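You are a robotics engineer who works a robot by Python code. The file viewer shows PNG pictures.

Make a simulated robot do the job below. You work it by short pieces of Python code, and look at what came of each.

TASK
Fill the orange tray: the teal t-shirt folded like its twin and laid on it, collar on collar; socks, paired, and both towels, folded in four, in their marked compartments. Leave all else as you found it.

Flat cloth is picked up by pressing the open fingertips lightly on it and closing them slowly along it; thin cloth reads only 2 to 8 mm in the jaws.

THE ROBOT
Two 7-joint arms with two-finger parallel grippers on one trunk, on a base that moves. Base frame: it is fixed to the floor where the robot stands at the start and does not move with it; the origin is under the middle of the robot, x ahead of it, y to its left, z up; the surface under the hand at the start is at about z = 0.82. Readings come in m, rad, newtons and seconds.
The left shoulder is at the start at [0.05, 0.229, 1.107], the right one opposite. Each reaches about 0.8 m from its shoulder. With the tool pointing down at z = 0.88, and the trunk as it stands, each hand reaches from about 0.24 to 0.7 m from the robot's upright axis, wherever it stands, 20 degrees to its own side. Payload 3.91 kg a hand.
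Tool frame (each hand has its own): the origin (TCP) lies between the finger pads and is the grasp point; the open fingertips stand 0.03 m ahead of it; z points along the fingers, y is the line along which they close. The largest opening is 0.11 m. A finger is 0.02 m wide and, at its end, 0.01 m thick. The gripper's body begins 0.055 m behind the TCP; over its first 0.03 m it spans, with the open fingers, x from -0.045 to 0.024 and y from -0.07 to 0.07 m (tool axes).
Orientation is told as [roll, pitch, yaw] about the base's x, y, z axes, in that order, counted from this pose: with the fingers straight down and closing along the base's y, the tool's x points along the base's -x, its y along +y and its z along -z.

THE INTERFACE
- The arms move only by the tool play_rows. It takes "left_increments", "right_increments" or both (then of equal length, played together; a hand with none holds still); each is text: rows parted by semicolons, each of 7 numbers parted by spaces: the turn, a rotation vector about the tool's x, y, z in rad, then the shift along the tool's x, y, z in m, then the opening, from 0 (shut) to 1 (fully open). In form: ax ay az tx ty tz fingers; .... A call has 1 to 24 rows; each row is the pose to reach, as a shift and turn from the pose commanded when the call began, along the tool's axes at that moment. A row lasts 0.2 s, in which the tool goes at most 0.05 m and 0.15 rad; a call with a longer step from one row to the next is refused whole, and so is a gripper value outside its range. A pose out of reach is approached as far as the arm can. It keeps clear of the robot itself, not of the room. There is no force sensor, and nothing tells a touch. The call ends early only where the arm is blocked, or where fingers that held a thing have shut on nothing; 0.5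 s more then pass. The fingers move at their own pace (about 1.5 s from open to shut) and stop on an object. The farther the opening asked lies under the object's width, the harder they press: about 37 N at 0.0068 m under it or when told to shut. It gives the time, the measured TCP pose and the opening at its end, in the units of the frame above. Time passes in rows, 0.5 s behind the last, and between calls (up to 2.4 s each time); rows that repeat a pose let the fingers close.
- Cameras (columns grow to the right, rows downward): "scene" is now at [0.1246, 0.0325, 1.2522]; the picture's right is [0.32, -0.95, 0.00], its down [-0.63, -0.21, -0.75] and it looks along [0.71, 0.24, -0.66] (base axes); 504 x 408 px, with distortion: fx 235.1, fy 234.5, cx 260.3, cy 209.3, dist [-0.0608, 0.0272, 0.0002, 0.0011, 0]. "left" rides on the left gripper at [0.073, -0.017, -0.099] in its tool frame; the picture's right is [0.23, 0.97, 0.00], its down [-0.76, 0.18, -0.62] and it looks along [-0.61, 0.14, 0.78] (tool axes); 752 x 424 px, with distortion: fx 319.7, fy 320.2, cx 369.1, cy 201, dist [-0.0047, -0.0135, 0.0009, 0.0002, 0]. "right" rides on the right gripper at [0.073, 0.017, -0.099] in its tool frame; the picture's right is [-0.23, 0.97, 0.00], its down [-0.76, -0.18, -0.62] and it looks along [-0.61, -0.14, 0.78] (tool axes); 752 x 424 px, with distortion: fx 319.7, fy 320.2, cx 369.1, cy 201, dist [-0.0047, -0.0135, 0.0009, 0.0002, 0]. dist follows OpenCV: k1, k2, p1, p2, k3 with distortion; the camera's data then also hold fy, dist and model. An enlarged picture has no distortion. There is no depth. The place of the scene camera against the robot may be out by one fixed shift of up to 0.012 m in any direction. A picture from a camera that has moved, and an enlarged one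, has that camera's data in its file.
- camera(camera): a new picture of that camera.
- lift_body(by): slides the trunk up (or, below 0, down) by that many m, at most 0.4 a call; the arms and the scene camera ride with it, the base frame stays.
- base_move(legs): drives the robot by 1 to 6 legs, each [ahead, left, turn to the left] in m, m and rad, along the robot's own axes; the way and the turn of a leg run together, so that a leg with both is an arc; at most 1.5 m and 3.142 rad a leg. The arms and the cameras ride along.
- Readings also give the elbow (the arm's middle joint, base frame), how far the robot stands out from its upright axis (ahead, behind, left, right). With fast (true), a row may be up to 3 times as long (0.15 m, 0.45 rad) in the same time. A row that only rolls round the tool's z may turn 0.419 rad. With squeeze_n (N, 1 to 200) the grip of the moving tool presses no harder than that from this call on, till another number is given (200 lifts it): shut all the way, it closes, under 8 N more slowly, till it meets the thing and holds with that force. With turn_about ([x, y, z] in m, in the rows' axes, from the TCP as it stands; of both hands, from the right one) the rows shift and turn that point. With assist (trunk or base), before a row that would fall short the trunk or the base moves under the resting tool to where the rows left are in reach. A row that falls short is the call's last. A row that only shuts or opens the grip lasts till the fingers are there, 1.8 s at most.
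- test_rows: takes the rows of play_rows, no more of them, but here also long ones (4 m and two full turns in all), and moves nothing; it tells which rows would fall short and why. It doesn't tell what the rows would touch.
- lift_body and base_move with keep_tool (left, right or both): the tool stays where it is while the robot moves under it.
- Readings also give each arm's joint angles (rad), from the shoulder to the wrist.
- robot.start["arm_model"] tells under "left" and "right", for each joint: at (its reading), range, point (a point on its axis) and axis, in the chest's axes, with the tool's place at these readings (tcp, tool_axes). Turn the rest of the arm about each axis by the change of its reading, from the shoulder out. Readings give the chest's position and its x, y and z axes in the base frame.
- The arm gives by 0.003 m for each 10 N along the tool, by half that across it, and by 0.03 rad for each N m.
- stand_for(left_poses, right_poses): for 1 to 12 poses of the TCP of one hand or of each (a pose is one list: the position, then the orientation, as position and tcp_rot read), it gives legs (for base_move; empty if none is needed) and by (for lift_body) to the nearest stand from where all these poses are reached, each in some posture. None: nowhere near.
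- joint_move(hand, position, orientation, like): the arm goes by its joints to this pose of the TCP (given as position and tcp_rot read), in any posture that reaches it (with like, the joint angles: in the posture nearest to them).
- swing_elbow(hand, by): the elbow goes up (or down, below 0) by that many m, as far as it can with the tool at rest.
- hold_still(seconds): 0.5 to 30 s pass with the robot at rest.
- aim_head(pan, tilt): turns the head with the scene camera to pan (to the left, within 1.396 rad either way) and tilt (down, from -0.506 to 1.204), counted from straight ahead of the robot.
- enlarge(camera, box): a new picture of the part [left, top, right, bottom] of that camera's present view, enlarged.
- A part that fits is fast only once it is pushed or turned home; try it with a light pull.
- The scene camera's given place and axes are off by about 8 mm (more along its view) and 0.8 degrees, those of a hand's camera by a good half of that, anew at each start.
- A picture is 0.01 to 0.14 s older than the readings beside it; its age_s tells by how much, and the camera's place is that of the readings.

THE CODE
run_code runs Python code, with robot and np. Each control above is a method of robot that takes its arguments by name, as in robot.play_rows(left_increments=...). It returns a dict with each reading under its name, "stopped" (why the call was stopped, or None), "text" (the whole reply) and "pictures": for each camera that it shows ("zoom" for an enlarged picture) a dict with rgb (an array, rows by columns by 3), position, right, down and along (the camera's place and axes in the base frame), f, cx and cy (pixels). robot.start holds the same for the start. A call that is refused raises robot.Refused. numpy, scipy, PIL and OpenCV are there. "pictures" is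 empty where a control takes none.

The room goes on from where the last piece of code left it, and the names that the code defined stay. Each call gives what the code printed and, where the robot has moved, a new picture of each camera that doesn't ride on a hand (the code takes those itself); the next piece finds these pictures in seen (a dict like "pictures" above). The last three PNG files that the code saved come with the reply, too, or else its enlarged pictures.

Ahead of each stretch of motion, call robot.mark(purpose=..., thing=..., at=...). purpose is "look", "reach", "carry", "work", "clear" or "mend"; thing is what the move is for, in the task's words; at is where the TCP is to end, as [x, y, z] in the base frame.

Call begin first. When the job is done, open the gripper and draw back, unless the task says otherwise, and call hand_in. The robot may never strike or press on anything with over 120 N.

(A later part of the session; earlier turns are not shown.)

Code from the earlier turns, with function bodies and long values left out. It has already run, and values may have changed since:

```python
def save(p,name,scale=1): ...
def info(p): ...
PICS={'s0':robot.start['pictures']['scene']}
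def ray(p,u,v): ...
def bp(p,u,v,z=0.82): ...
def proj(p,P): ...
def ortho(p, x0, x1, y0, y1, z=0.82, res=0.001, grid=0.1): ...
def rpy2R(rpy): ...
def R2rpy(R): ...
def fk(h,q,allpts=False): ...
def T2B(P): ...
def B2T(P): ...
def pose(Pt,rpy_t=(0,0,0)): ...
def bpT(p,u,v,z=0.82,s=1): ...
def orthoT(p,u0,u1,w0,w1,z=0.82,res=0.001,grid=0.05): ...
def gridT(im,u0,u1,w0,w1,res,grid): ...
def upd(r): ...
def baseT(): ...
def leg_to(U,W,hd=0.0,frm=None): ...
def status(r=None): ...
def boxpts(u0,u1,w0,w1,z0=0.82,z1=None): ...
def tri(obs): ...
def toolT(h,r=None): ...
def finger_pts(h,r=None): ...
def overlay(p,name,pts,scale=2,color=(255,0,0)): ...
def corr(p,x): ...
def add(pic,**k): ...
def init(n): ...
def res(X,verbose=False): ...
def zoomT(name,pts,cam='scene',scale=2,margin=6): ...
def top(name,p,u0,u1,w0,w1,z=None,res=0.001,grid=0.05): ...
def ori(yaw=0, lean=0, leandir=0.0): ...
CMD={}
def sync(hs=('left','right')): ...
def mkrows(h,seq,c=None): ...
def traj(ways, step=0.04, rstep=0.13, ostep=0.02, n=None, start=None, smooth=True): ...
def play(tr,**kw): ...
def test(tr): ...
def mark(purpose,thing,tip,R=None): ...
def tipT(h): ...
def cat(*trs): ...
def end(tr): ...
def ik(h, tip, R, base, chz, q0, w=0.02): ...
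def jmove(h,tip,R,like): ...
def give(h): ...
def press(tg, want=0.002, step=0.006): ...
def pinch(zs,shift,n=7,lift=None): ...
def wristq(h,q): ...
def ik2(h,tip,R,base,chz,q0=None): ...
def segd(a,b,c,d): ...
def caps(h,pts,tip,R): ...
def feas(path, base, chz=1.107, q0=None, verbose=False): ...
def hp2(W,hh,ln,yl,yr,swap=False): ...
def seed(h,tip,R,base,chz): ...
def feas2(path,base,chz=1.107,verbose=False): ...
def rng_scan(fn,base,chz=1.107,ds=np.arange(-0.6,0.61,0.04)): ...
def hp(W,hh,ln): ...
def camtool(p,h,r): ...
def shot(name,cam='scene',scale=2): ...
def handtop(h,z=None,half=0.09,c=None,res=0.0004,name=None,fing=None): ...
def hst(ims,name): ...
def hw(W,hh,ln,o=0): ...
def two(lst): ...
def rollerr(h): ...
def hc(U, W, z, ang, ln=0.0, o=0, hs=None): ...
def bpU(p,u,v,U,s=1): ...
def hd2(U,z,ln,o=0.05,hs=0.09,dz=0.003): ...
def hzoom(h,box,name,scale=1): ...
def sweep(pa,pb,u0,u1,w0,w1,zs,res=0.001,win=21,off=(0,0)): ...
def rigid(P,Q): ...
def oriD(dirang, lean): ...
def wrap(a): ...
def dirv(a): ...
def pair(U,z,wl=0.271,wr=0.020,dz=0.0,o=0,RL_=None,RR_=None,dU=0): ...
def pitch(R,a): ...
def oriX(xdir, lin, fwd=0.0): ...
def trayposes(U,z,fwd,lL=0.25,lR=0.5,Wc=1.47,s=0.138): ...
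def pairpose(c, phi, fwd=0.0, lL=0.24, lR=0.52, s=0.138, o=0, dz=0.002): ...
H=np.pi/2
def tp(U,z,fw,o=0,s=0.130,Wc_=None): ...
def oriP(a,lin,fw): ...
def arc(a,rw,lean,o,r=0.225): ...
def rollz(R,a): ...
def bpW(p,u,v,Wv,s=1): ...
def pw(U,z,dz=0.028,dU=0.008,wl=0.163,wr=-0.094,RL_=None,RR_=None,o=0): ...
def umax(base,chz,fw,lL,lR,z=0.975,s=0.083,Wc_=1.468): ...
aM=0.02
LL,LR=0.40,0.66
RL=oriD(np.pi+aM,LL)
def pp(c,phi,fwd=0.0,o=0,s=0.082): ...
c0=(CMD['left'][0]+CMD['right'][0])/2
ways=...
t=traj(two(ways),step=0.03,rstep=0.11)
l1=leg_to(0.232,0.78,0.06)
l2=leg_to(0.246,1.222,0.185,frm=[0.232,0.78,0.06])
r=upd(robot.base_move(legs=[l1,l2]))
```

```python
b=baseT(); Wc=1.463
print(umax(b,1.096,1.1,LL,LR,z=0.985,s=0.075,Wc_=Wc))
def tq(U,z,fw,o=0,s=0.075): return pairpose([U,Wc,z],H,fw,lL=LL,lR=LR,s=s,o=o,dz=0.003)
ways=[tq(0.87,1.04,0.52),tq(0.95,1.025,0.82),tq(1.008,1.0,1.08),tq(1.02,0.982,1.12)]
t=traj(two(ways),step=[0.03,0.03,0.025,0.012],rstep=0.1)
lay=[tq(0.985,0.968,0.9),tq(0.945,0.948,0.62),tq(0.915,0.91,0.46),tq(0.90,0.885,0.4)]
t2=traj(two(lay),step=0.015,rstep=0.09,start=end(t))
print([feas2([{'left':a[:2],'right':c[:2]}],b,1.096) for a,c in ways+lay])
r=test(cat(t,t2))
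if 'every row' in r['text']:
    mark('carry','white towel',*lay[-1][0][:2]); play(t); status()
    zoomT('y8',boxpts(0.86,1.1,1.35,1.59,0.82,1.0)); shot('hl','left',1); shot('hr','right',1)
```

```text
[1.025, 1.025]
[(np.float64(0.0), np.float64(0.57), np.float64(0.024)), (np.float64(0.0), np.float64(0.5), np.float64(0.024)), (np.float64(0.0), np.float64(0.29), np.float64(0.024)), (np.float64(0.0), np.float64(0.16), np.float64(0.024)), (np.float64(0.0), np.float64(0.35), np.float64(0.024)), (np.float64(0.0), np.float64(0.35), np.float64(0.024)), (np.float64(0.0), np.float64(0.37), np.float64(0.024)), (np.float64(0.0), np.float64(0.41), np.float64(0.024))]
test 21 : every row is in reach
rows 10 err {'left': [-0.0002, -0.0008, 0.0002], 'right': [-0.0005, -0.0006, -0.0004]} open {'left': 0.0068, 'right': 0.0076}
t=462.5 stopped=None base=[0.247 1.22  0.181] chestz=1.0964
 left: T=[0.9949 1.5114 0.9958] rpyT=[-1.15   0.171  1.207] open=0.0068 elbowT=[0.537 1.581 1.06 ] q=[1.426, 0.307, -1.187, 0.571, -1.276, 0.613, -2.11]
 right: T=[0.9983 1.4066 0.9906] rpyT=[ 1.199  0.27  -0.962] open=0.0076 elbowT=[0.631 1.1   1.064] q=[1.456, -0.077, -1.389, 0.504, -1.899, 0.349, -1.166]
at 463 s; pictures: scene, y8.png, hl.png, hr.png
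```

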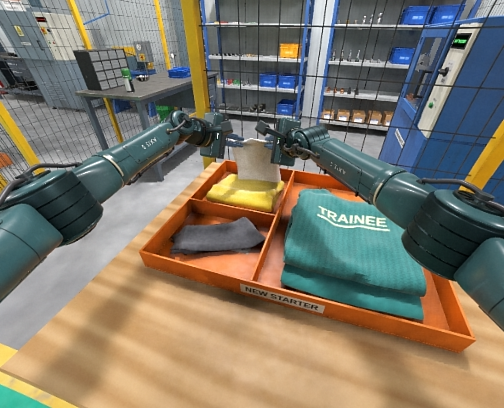

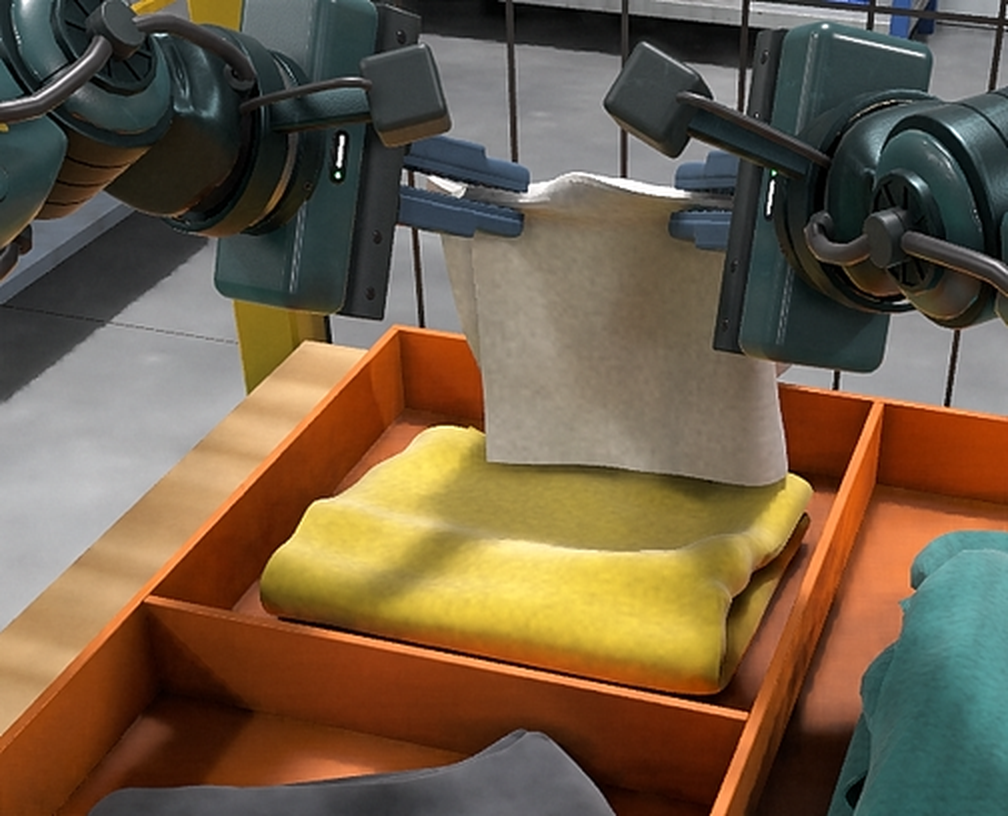

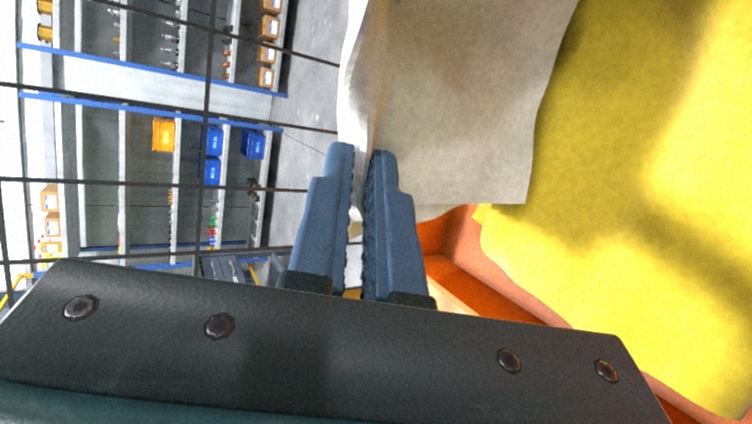

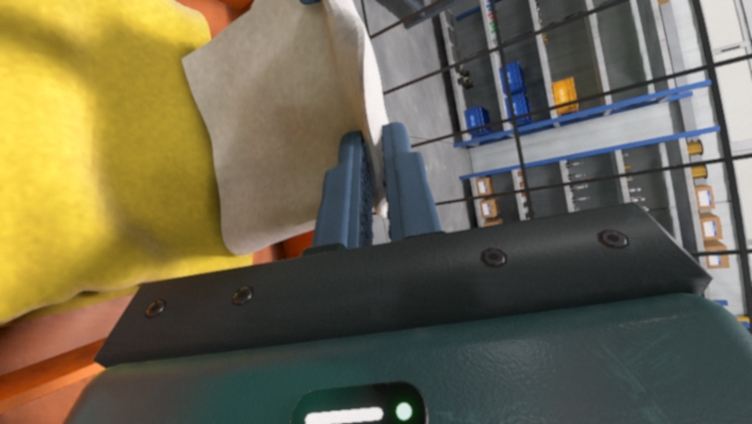

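```python
y8=PICS['y8']
print('BL',tri([(y8,487,461,2),(PICS['hl'],526,204,1),(PICS['hr'],181,58,1)]))
print('BR',tri([(y8,783,481,2),(PICS['hr'],231,253,1)]))
print('yellow far right corner',tri([(y8,806,481,2),(PICS['hr'],253,262,1)]))
print('hump',tri([(y8,740,537,2),(PICS['hr'],125,250,1)]))
zoomT('a',boxpts(0.99,1.06,1.36,1.44,0.83,0.9))
```

```text
BL (array([1.0136, 1.5168, 0.8476]), array([0.0026, 0.0067, 0.005 ]))
BR (array([1.0176, 1.3806, 0.8557]), array([0.0033, 0.0033]))
yellow far right corner (array([1.0381, 1.3714, 0.8463]), array([0.0008, 0.0008]))
hump (array([0.9578, 1.3911, 0.8611]), array([0.0085, 0.0085]))
at 463 s; pictures: a.png
```

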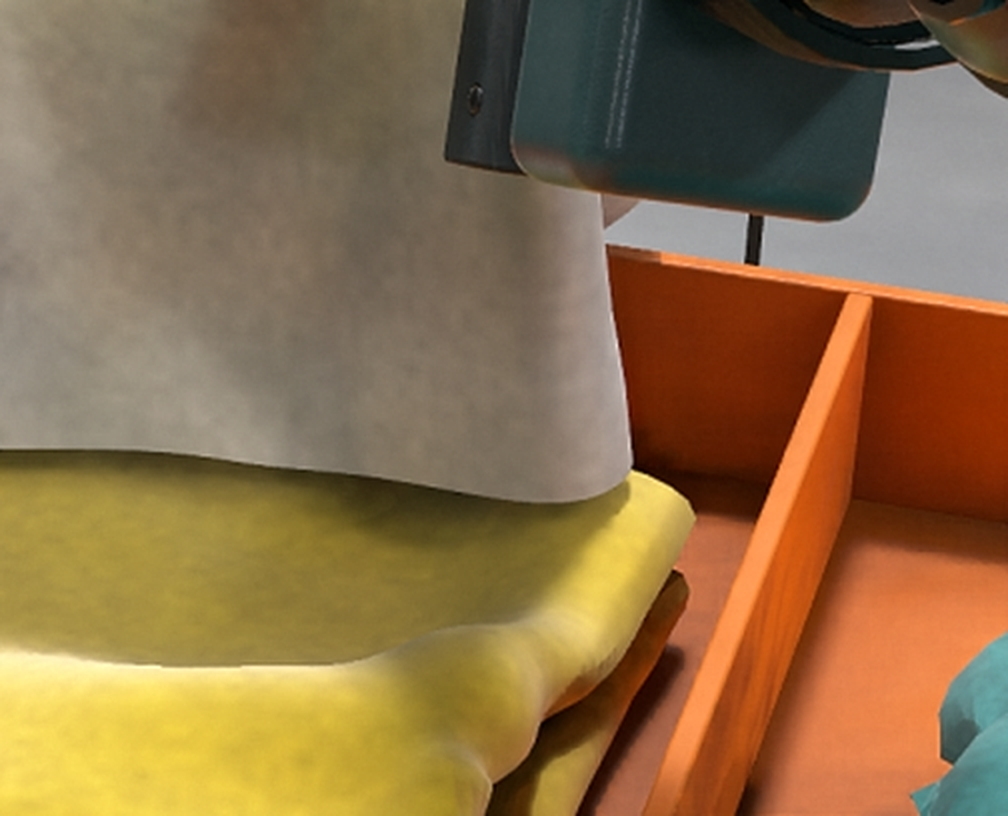

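```python
Wc=1.47
lay=[tq(1.003,0.977,1.02),tq(0.976,0.970,0.83),tq(0.947,0.955,0.62),tq(0.926,0.934,0.5)]
t=traj(two(lay),step=0.013,rstep=0.08); r=test(t)
if 'every row' in r['text']:
    play(t); status()
    zoomT('y8',boxpts(0.84,1.1,1.35,1.59,0.82,0.96)); shot('hl','left',1); shot('hr','right',1)
```

```text
test 9 : every row is in reach
rows 9 err {'left': [0.0002, -0.0005, 0.0005], 'right': [-0.0004, -0.0004, -0.0003]} open {'left': 0.0068, 'right': 0.0076}
t=465.6 stopped=None base=[0.247 1.22  0.181] chestz=1.0964
 left: T=[0.9129 1.5186 0.9602] rpyT=[-0.537  0.349  1.373] open=0.0068 elbowT=[0.528 1.603 1.092] q=[1.543, 0.387, -1.396, 0.672, -1.328, 1.145, -1.642]
 right: T=[0.9142 1.4137 0.953 ] rpyT=[ 0.609  0.567 -1.21 ] open=0.0076 elbowT=[0.638 1.078 1.066] q=[1.457, -0.003, -1.325, 0.728, -1.702, 0.85, -0.908]
at 466 s; pictures: scene, y8.png, hl.png, hr.png
```

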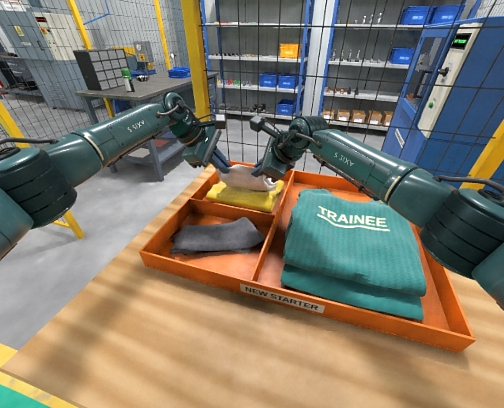

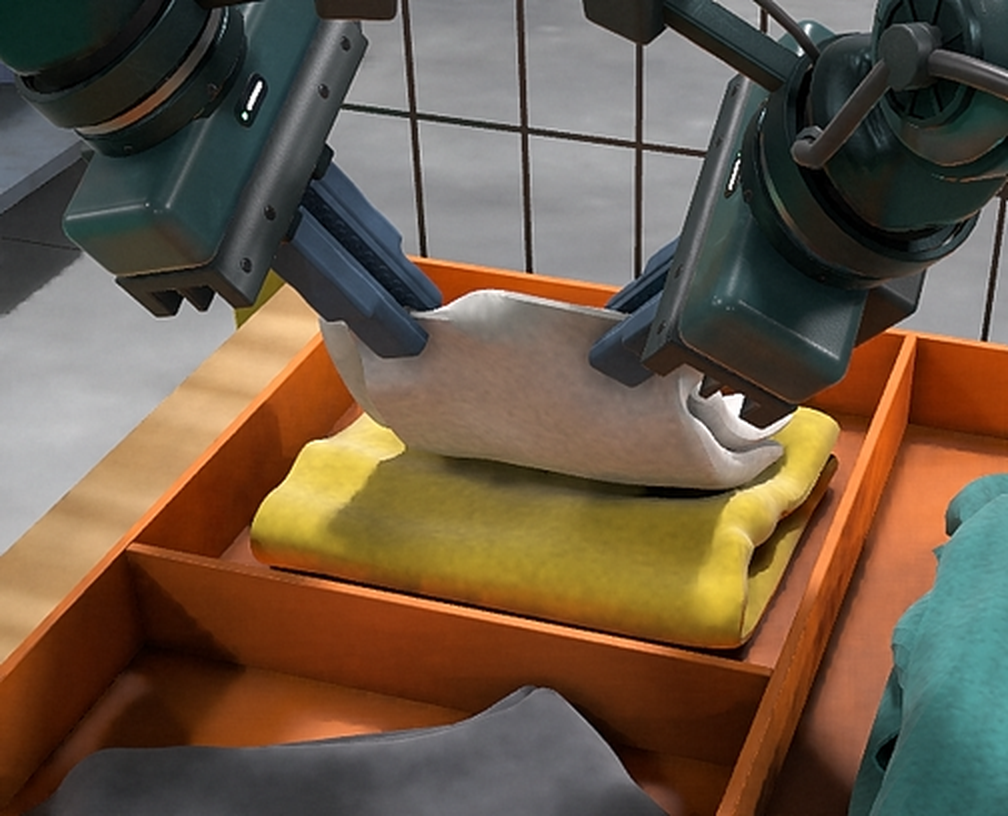

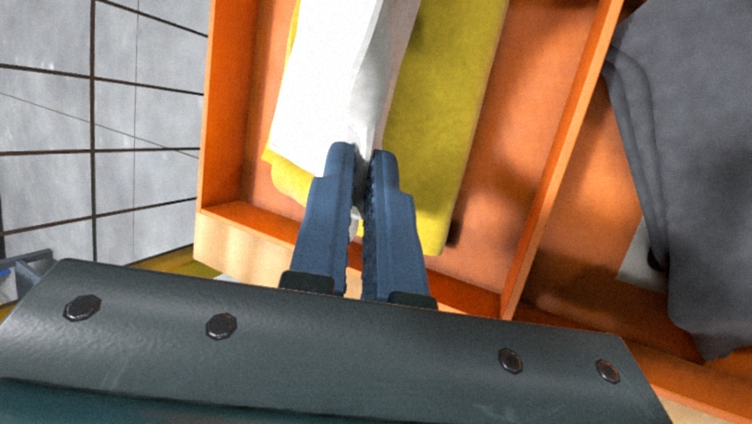

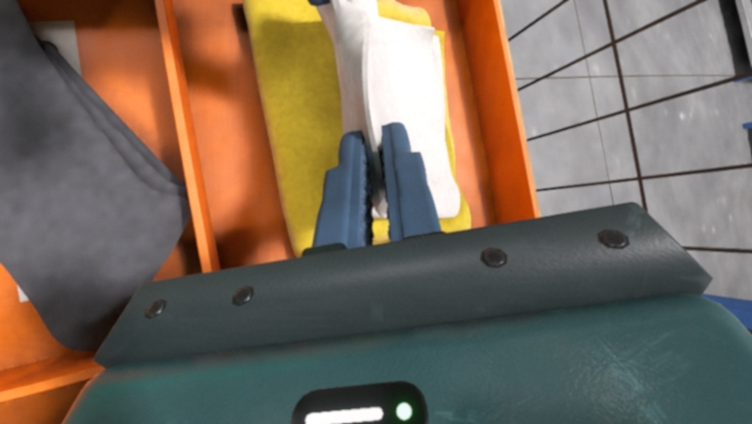

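```python
lay=[tq(0.908,0.908,0.48),tq(0.894,0.878,0.45)]
t=traj(two(lay),step=0.012,rstep=0.07)
rel=[tq(0.892,0.877,0.45,0.016),tq(0.887,0.879,0.43,0.026),tq(0.868,0.895,0.36,0.03),tq(0.845,0.95,0.28,0.03,s=0.12)]
t2=traj(two(rel),step=[0.01,0.01,0.014,0.03],ostep=0.008,start=end(t))
r=test(cat(t,t2))
if 'every row' in r['text']:
    play(t); print({h:give(h).round(4) for h in ('left','right')})
    zoomT('y8',boxpts(0.84,1.1,1.35,1.59,0.82,0.92))
    mark('clear','white towel',*rel[-1][0][:2]); play(t2); status()
    zoomT('y9',boxpts(0.84,1.1,1.33,1.61,0.82,0.9)); shot('hr','right',1)
```

```text
test 14 : every row is in reach
rows 6 err {'left': [-0.0003, -0.0008, 0.0007], 'right': [0.0001, -0.0005, -0.0003]} open {'left': 0.0068, 'right': 0.0076}
{'left': np.float64(0.0007), 'right': np.float64(-0.0003)}
rows 8 err {'left': [0.0001, -0.0007, -0.0], 'right': [0.0002, -0.0002, -0.0005]} open {'left': 0.0302, 'right': 0.0302}
t=469.5 stopped=None base=[0.247 1.22  0.181] chestz=1.0936
 left: T=[0.8376 1.5409 0.9781] rpyT=[-0.298  0.38   1.46 ] open=0.0302 elbowT=[0.494 1.653 1.11 ] q=[1.623, 0.586, -1.477, 0.963, -1.262, 1.36, -1.44]
 right: T=[0.8385 1.3915 0.9708] rpyT=[ 0.351  0.629 -1.364] open=0.0302 elbowT=[0.647 1.019 1.069] q=[1.477, 0.19, -1.328, 1.148, -1.667, 1.033, -0.567]
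at 469 s; pictures: scene, y8.png, y9.png, hr.png
```

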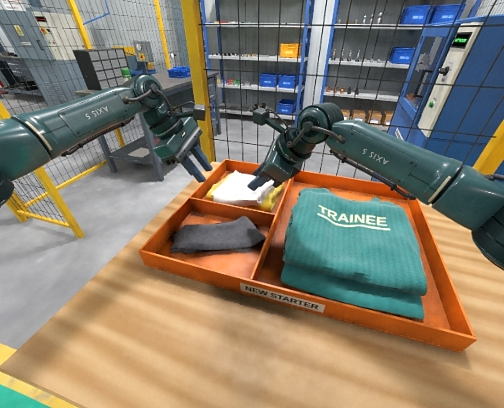

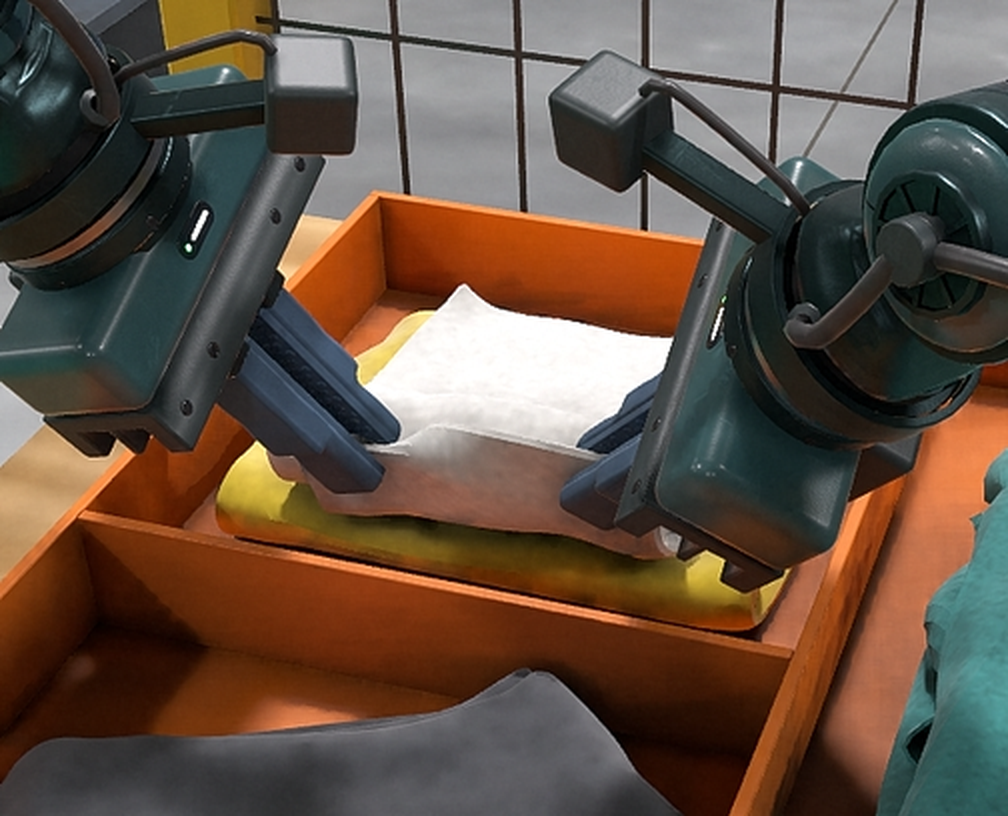

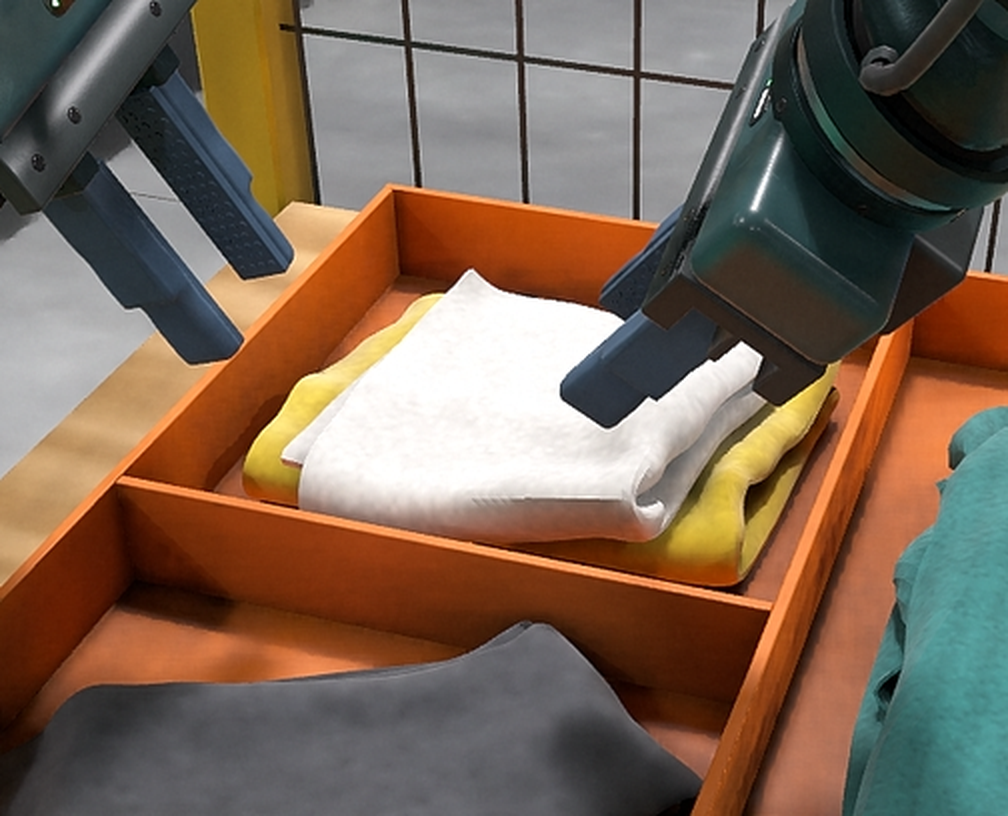

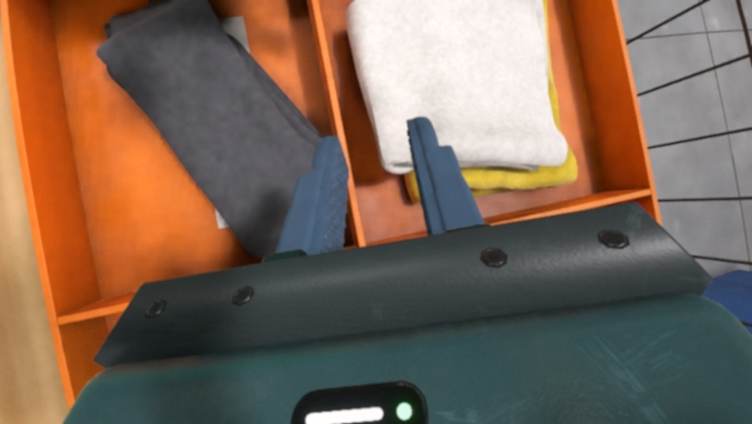

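```python
shot('hl','left',1)
ways=[((np.array([0.74,1.58,1.01]),oriD(-1.4,0.35),0.06),(np.array([0.76,1.24,1.02]),oriD(1.45,0.5),0.06)),
      ((np.array([0.58,1.60,1.03]),oriD(-1.2,0.3),0.11),(np.array([0.62,0.98,1.03]),oriD(1.3,0.3),0.11))]
t=traj(two(ways),step=0.045); r=test(t)
if 'every row' in r['text']:
    mark('clear','orange tray',*ways[-1][0][:2]); play(t); status()
    shot('s113','scene',2); zoomT('f1',boxpts(0.63,1.1,0.97,1.61,0.82,0.89))
```

```text
test 11 : every row is in reach
rows 11 err {'left': [-0.0003, -0.0004, 0.0], 'right': [-0.0014, -0.0004, -0.0009]} open {'left': 0.1102, 'right': 0.1102}
t=472.2 stopped=None base=[0.247 1.22  0.181] chestz=1.0965
 left: T=[0.5765 1.6079 1.0587] rpyT=[0.   0.3  1.94] open=0.1102 elbowT=[0.296 1.76  1.127] q=[1.862, 1.312, -1.435, 1.881, -1.152, 1.721, -0.71]
 right: T=[0.6162 0.9708 1.0577] rpyT=[ 0.     0.307 -1.84 ] open=0.1102 elbowT=[0.43  0.706 1.108] q=[1.625, 1.503, -1.08, 2.204, -1.121, 1.709, -0.314]
at 472 s; pictures: scene, hl.png, s113.png, f1.png
```

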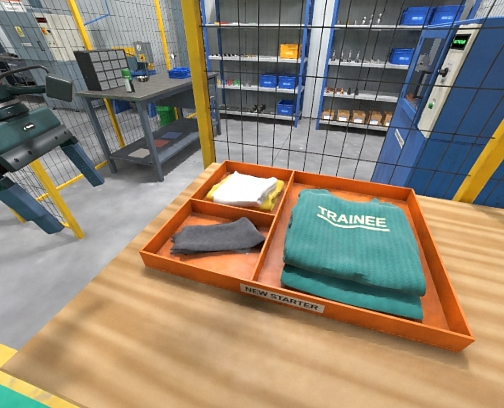

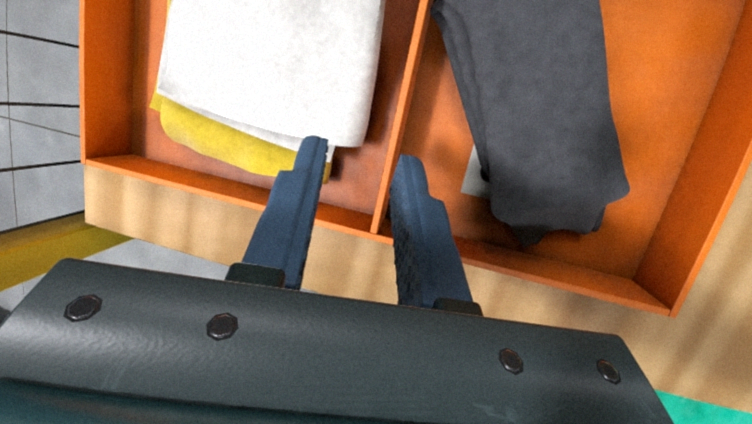

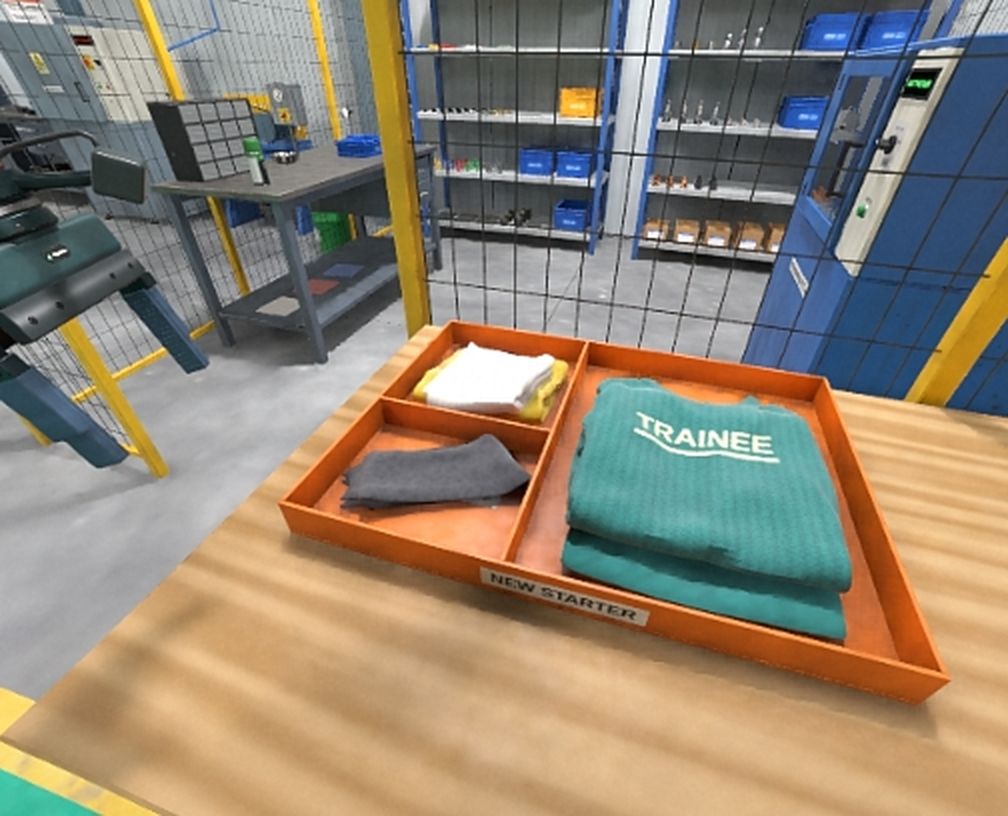

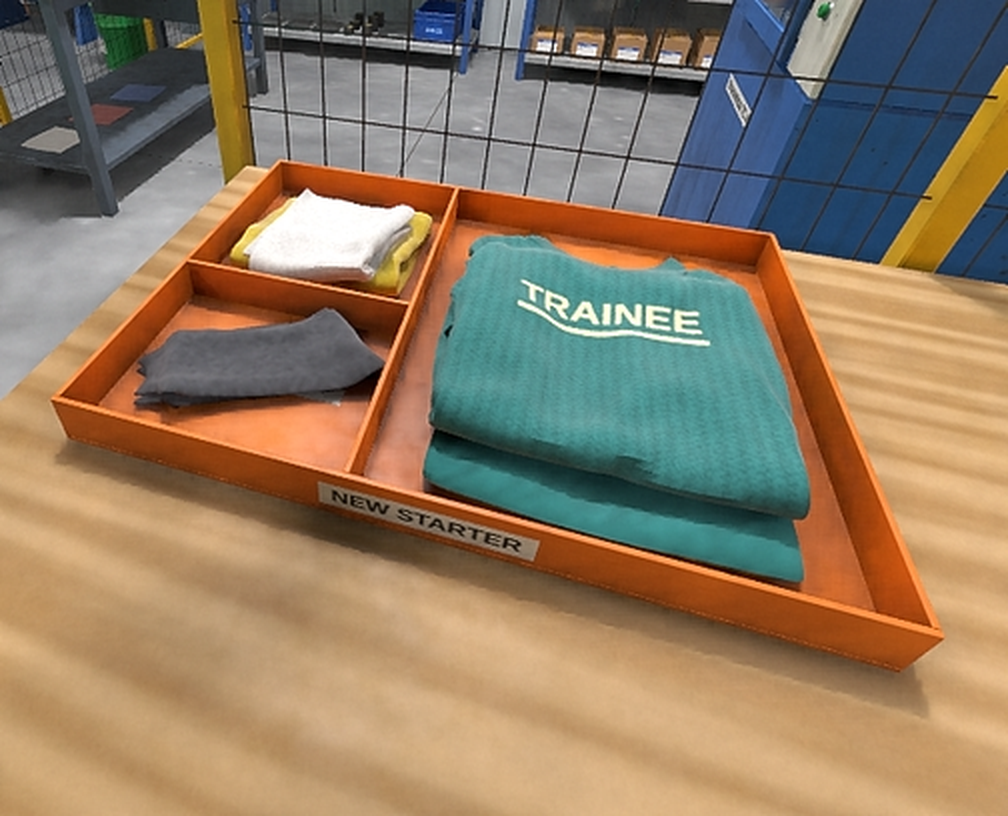

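```python
zoomT('f2',boxpts(0.85,1.09,1.35,1.59,0.82,0.88))
zoomT('f3',boxpts(0.64,0.85,1.34,1.60,0.82,0.87))
p=PICS['f1']
for nm,(u,v) in dict(NL=(53,401),NR=(943,637),FR=(774,232),FL=(282,161)).items(): print(nm,bpT(p,u,v,0.8665,2).round(3))
top('a',p,0.62,1.12,0.96,1.62,z=0.86,res=0.0007,grid=0.05)
```

```text
NL [0.633 1.593 0.866]
NR [0.635 0.98  0.866]
FR [1.095 0.98  0.866]
FL [1.087 1.591 0.866]
at 472 s; pictures: f2.png, f3.png, a.png
```

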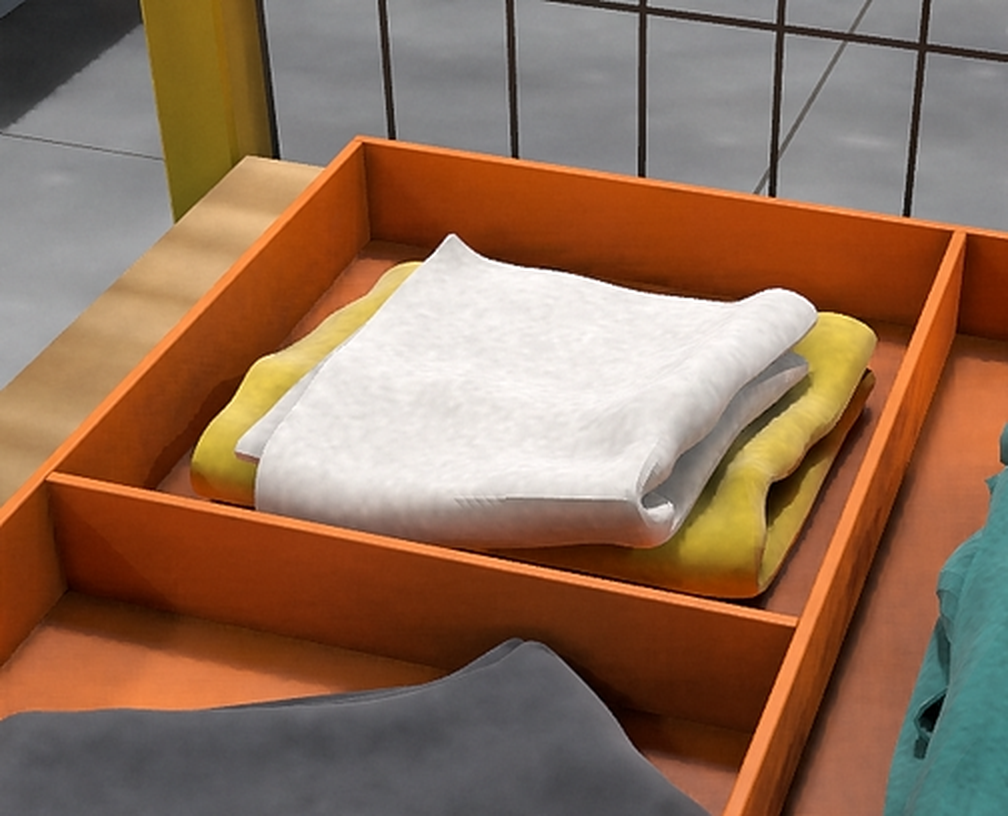

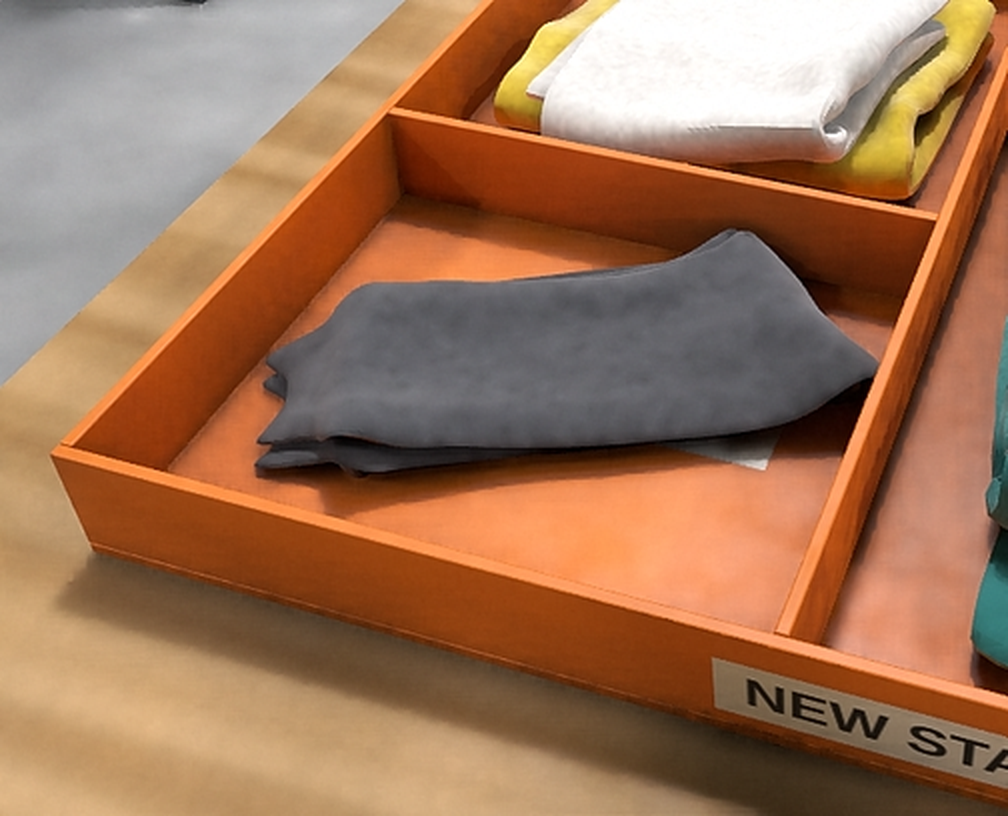

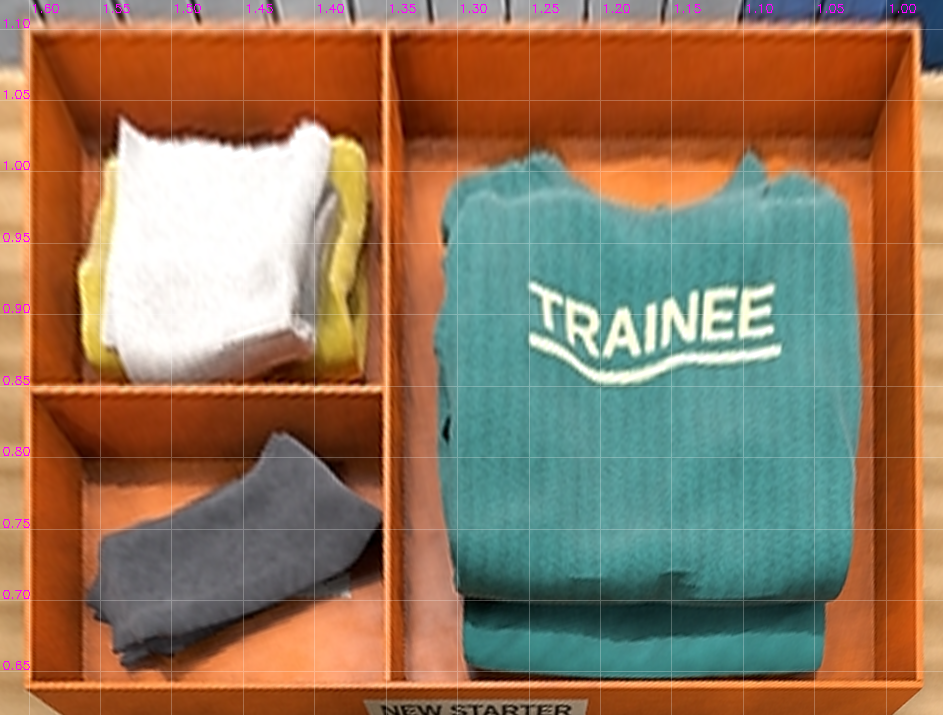

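Request:
hand_in()

```text
Handed in.
```

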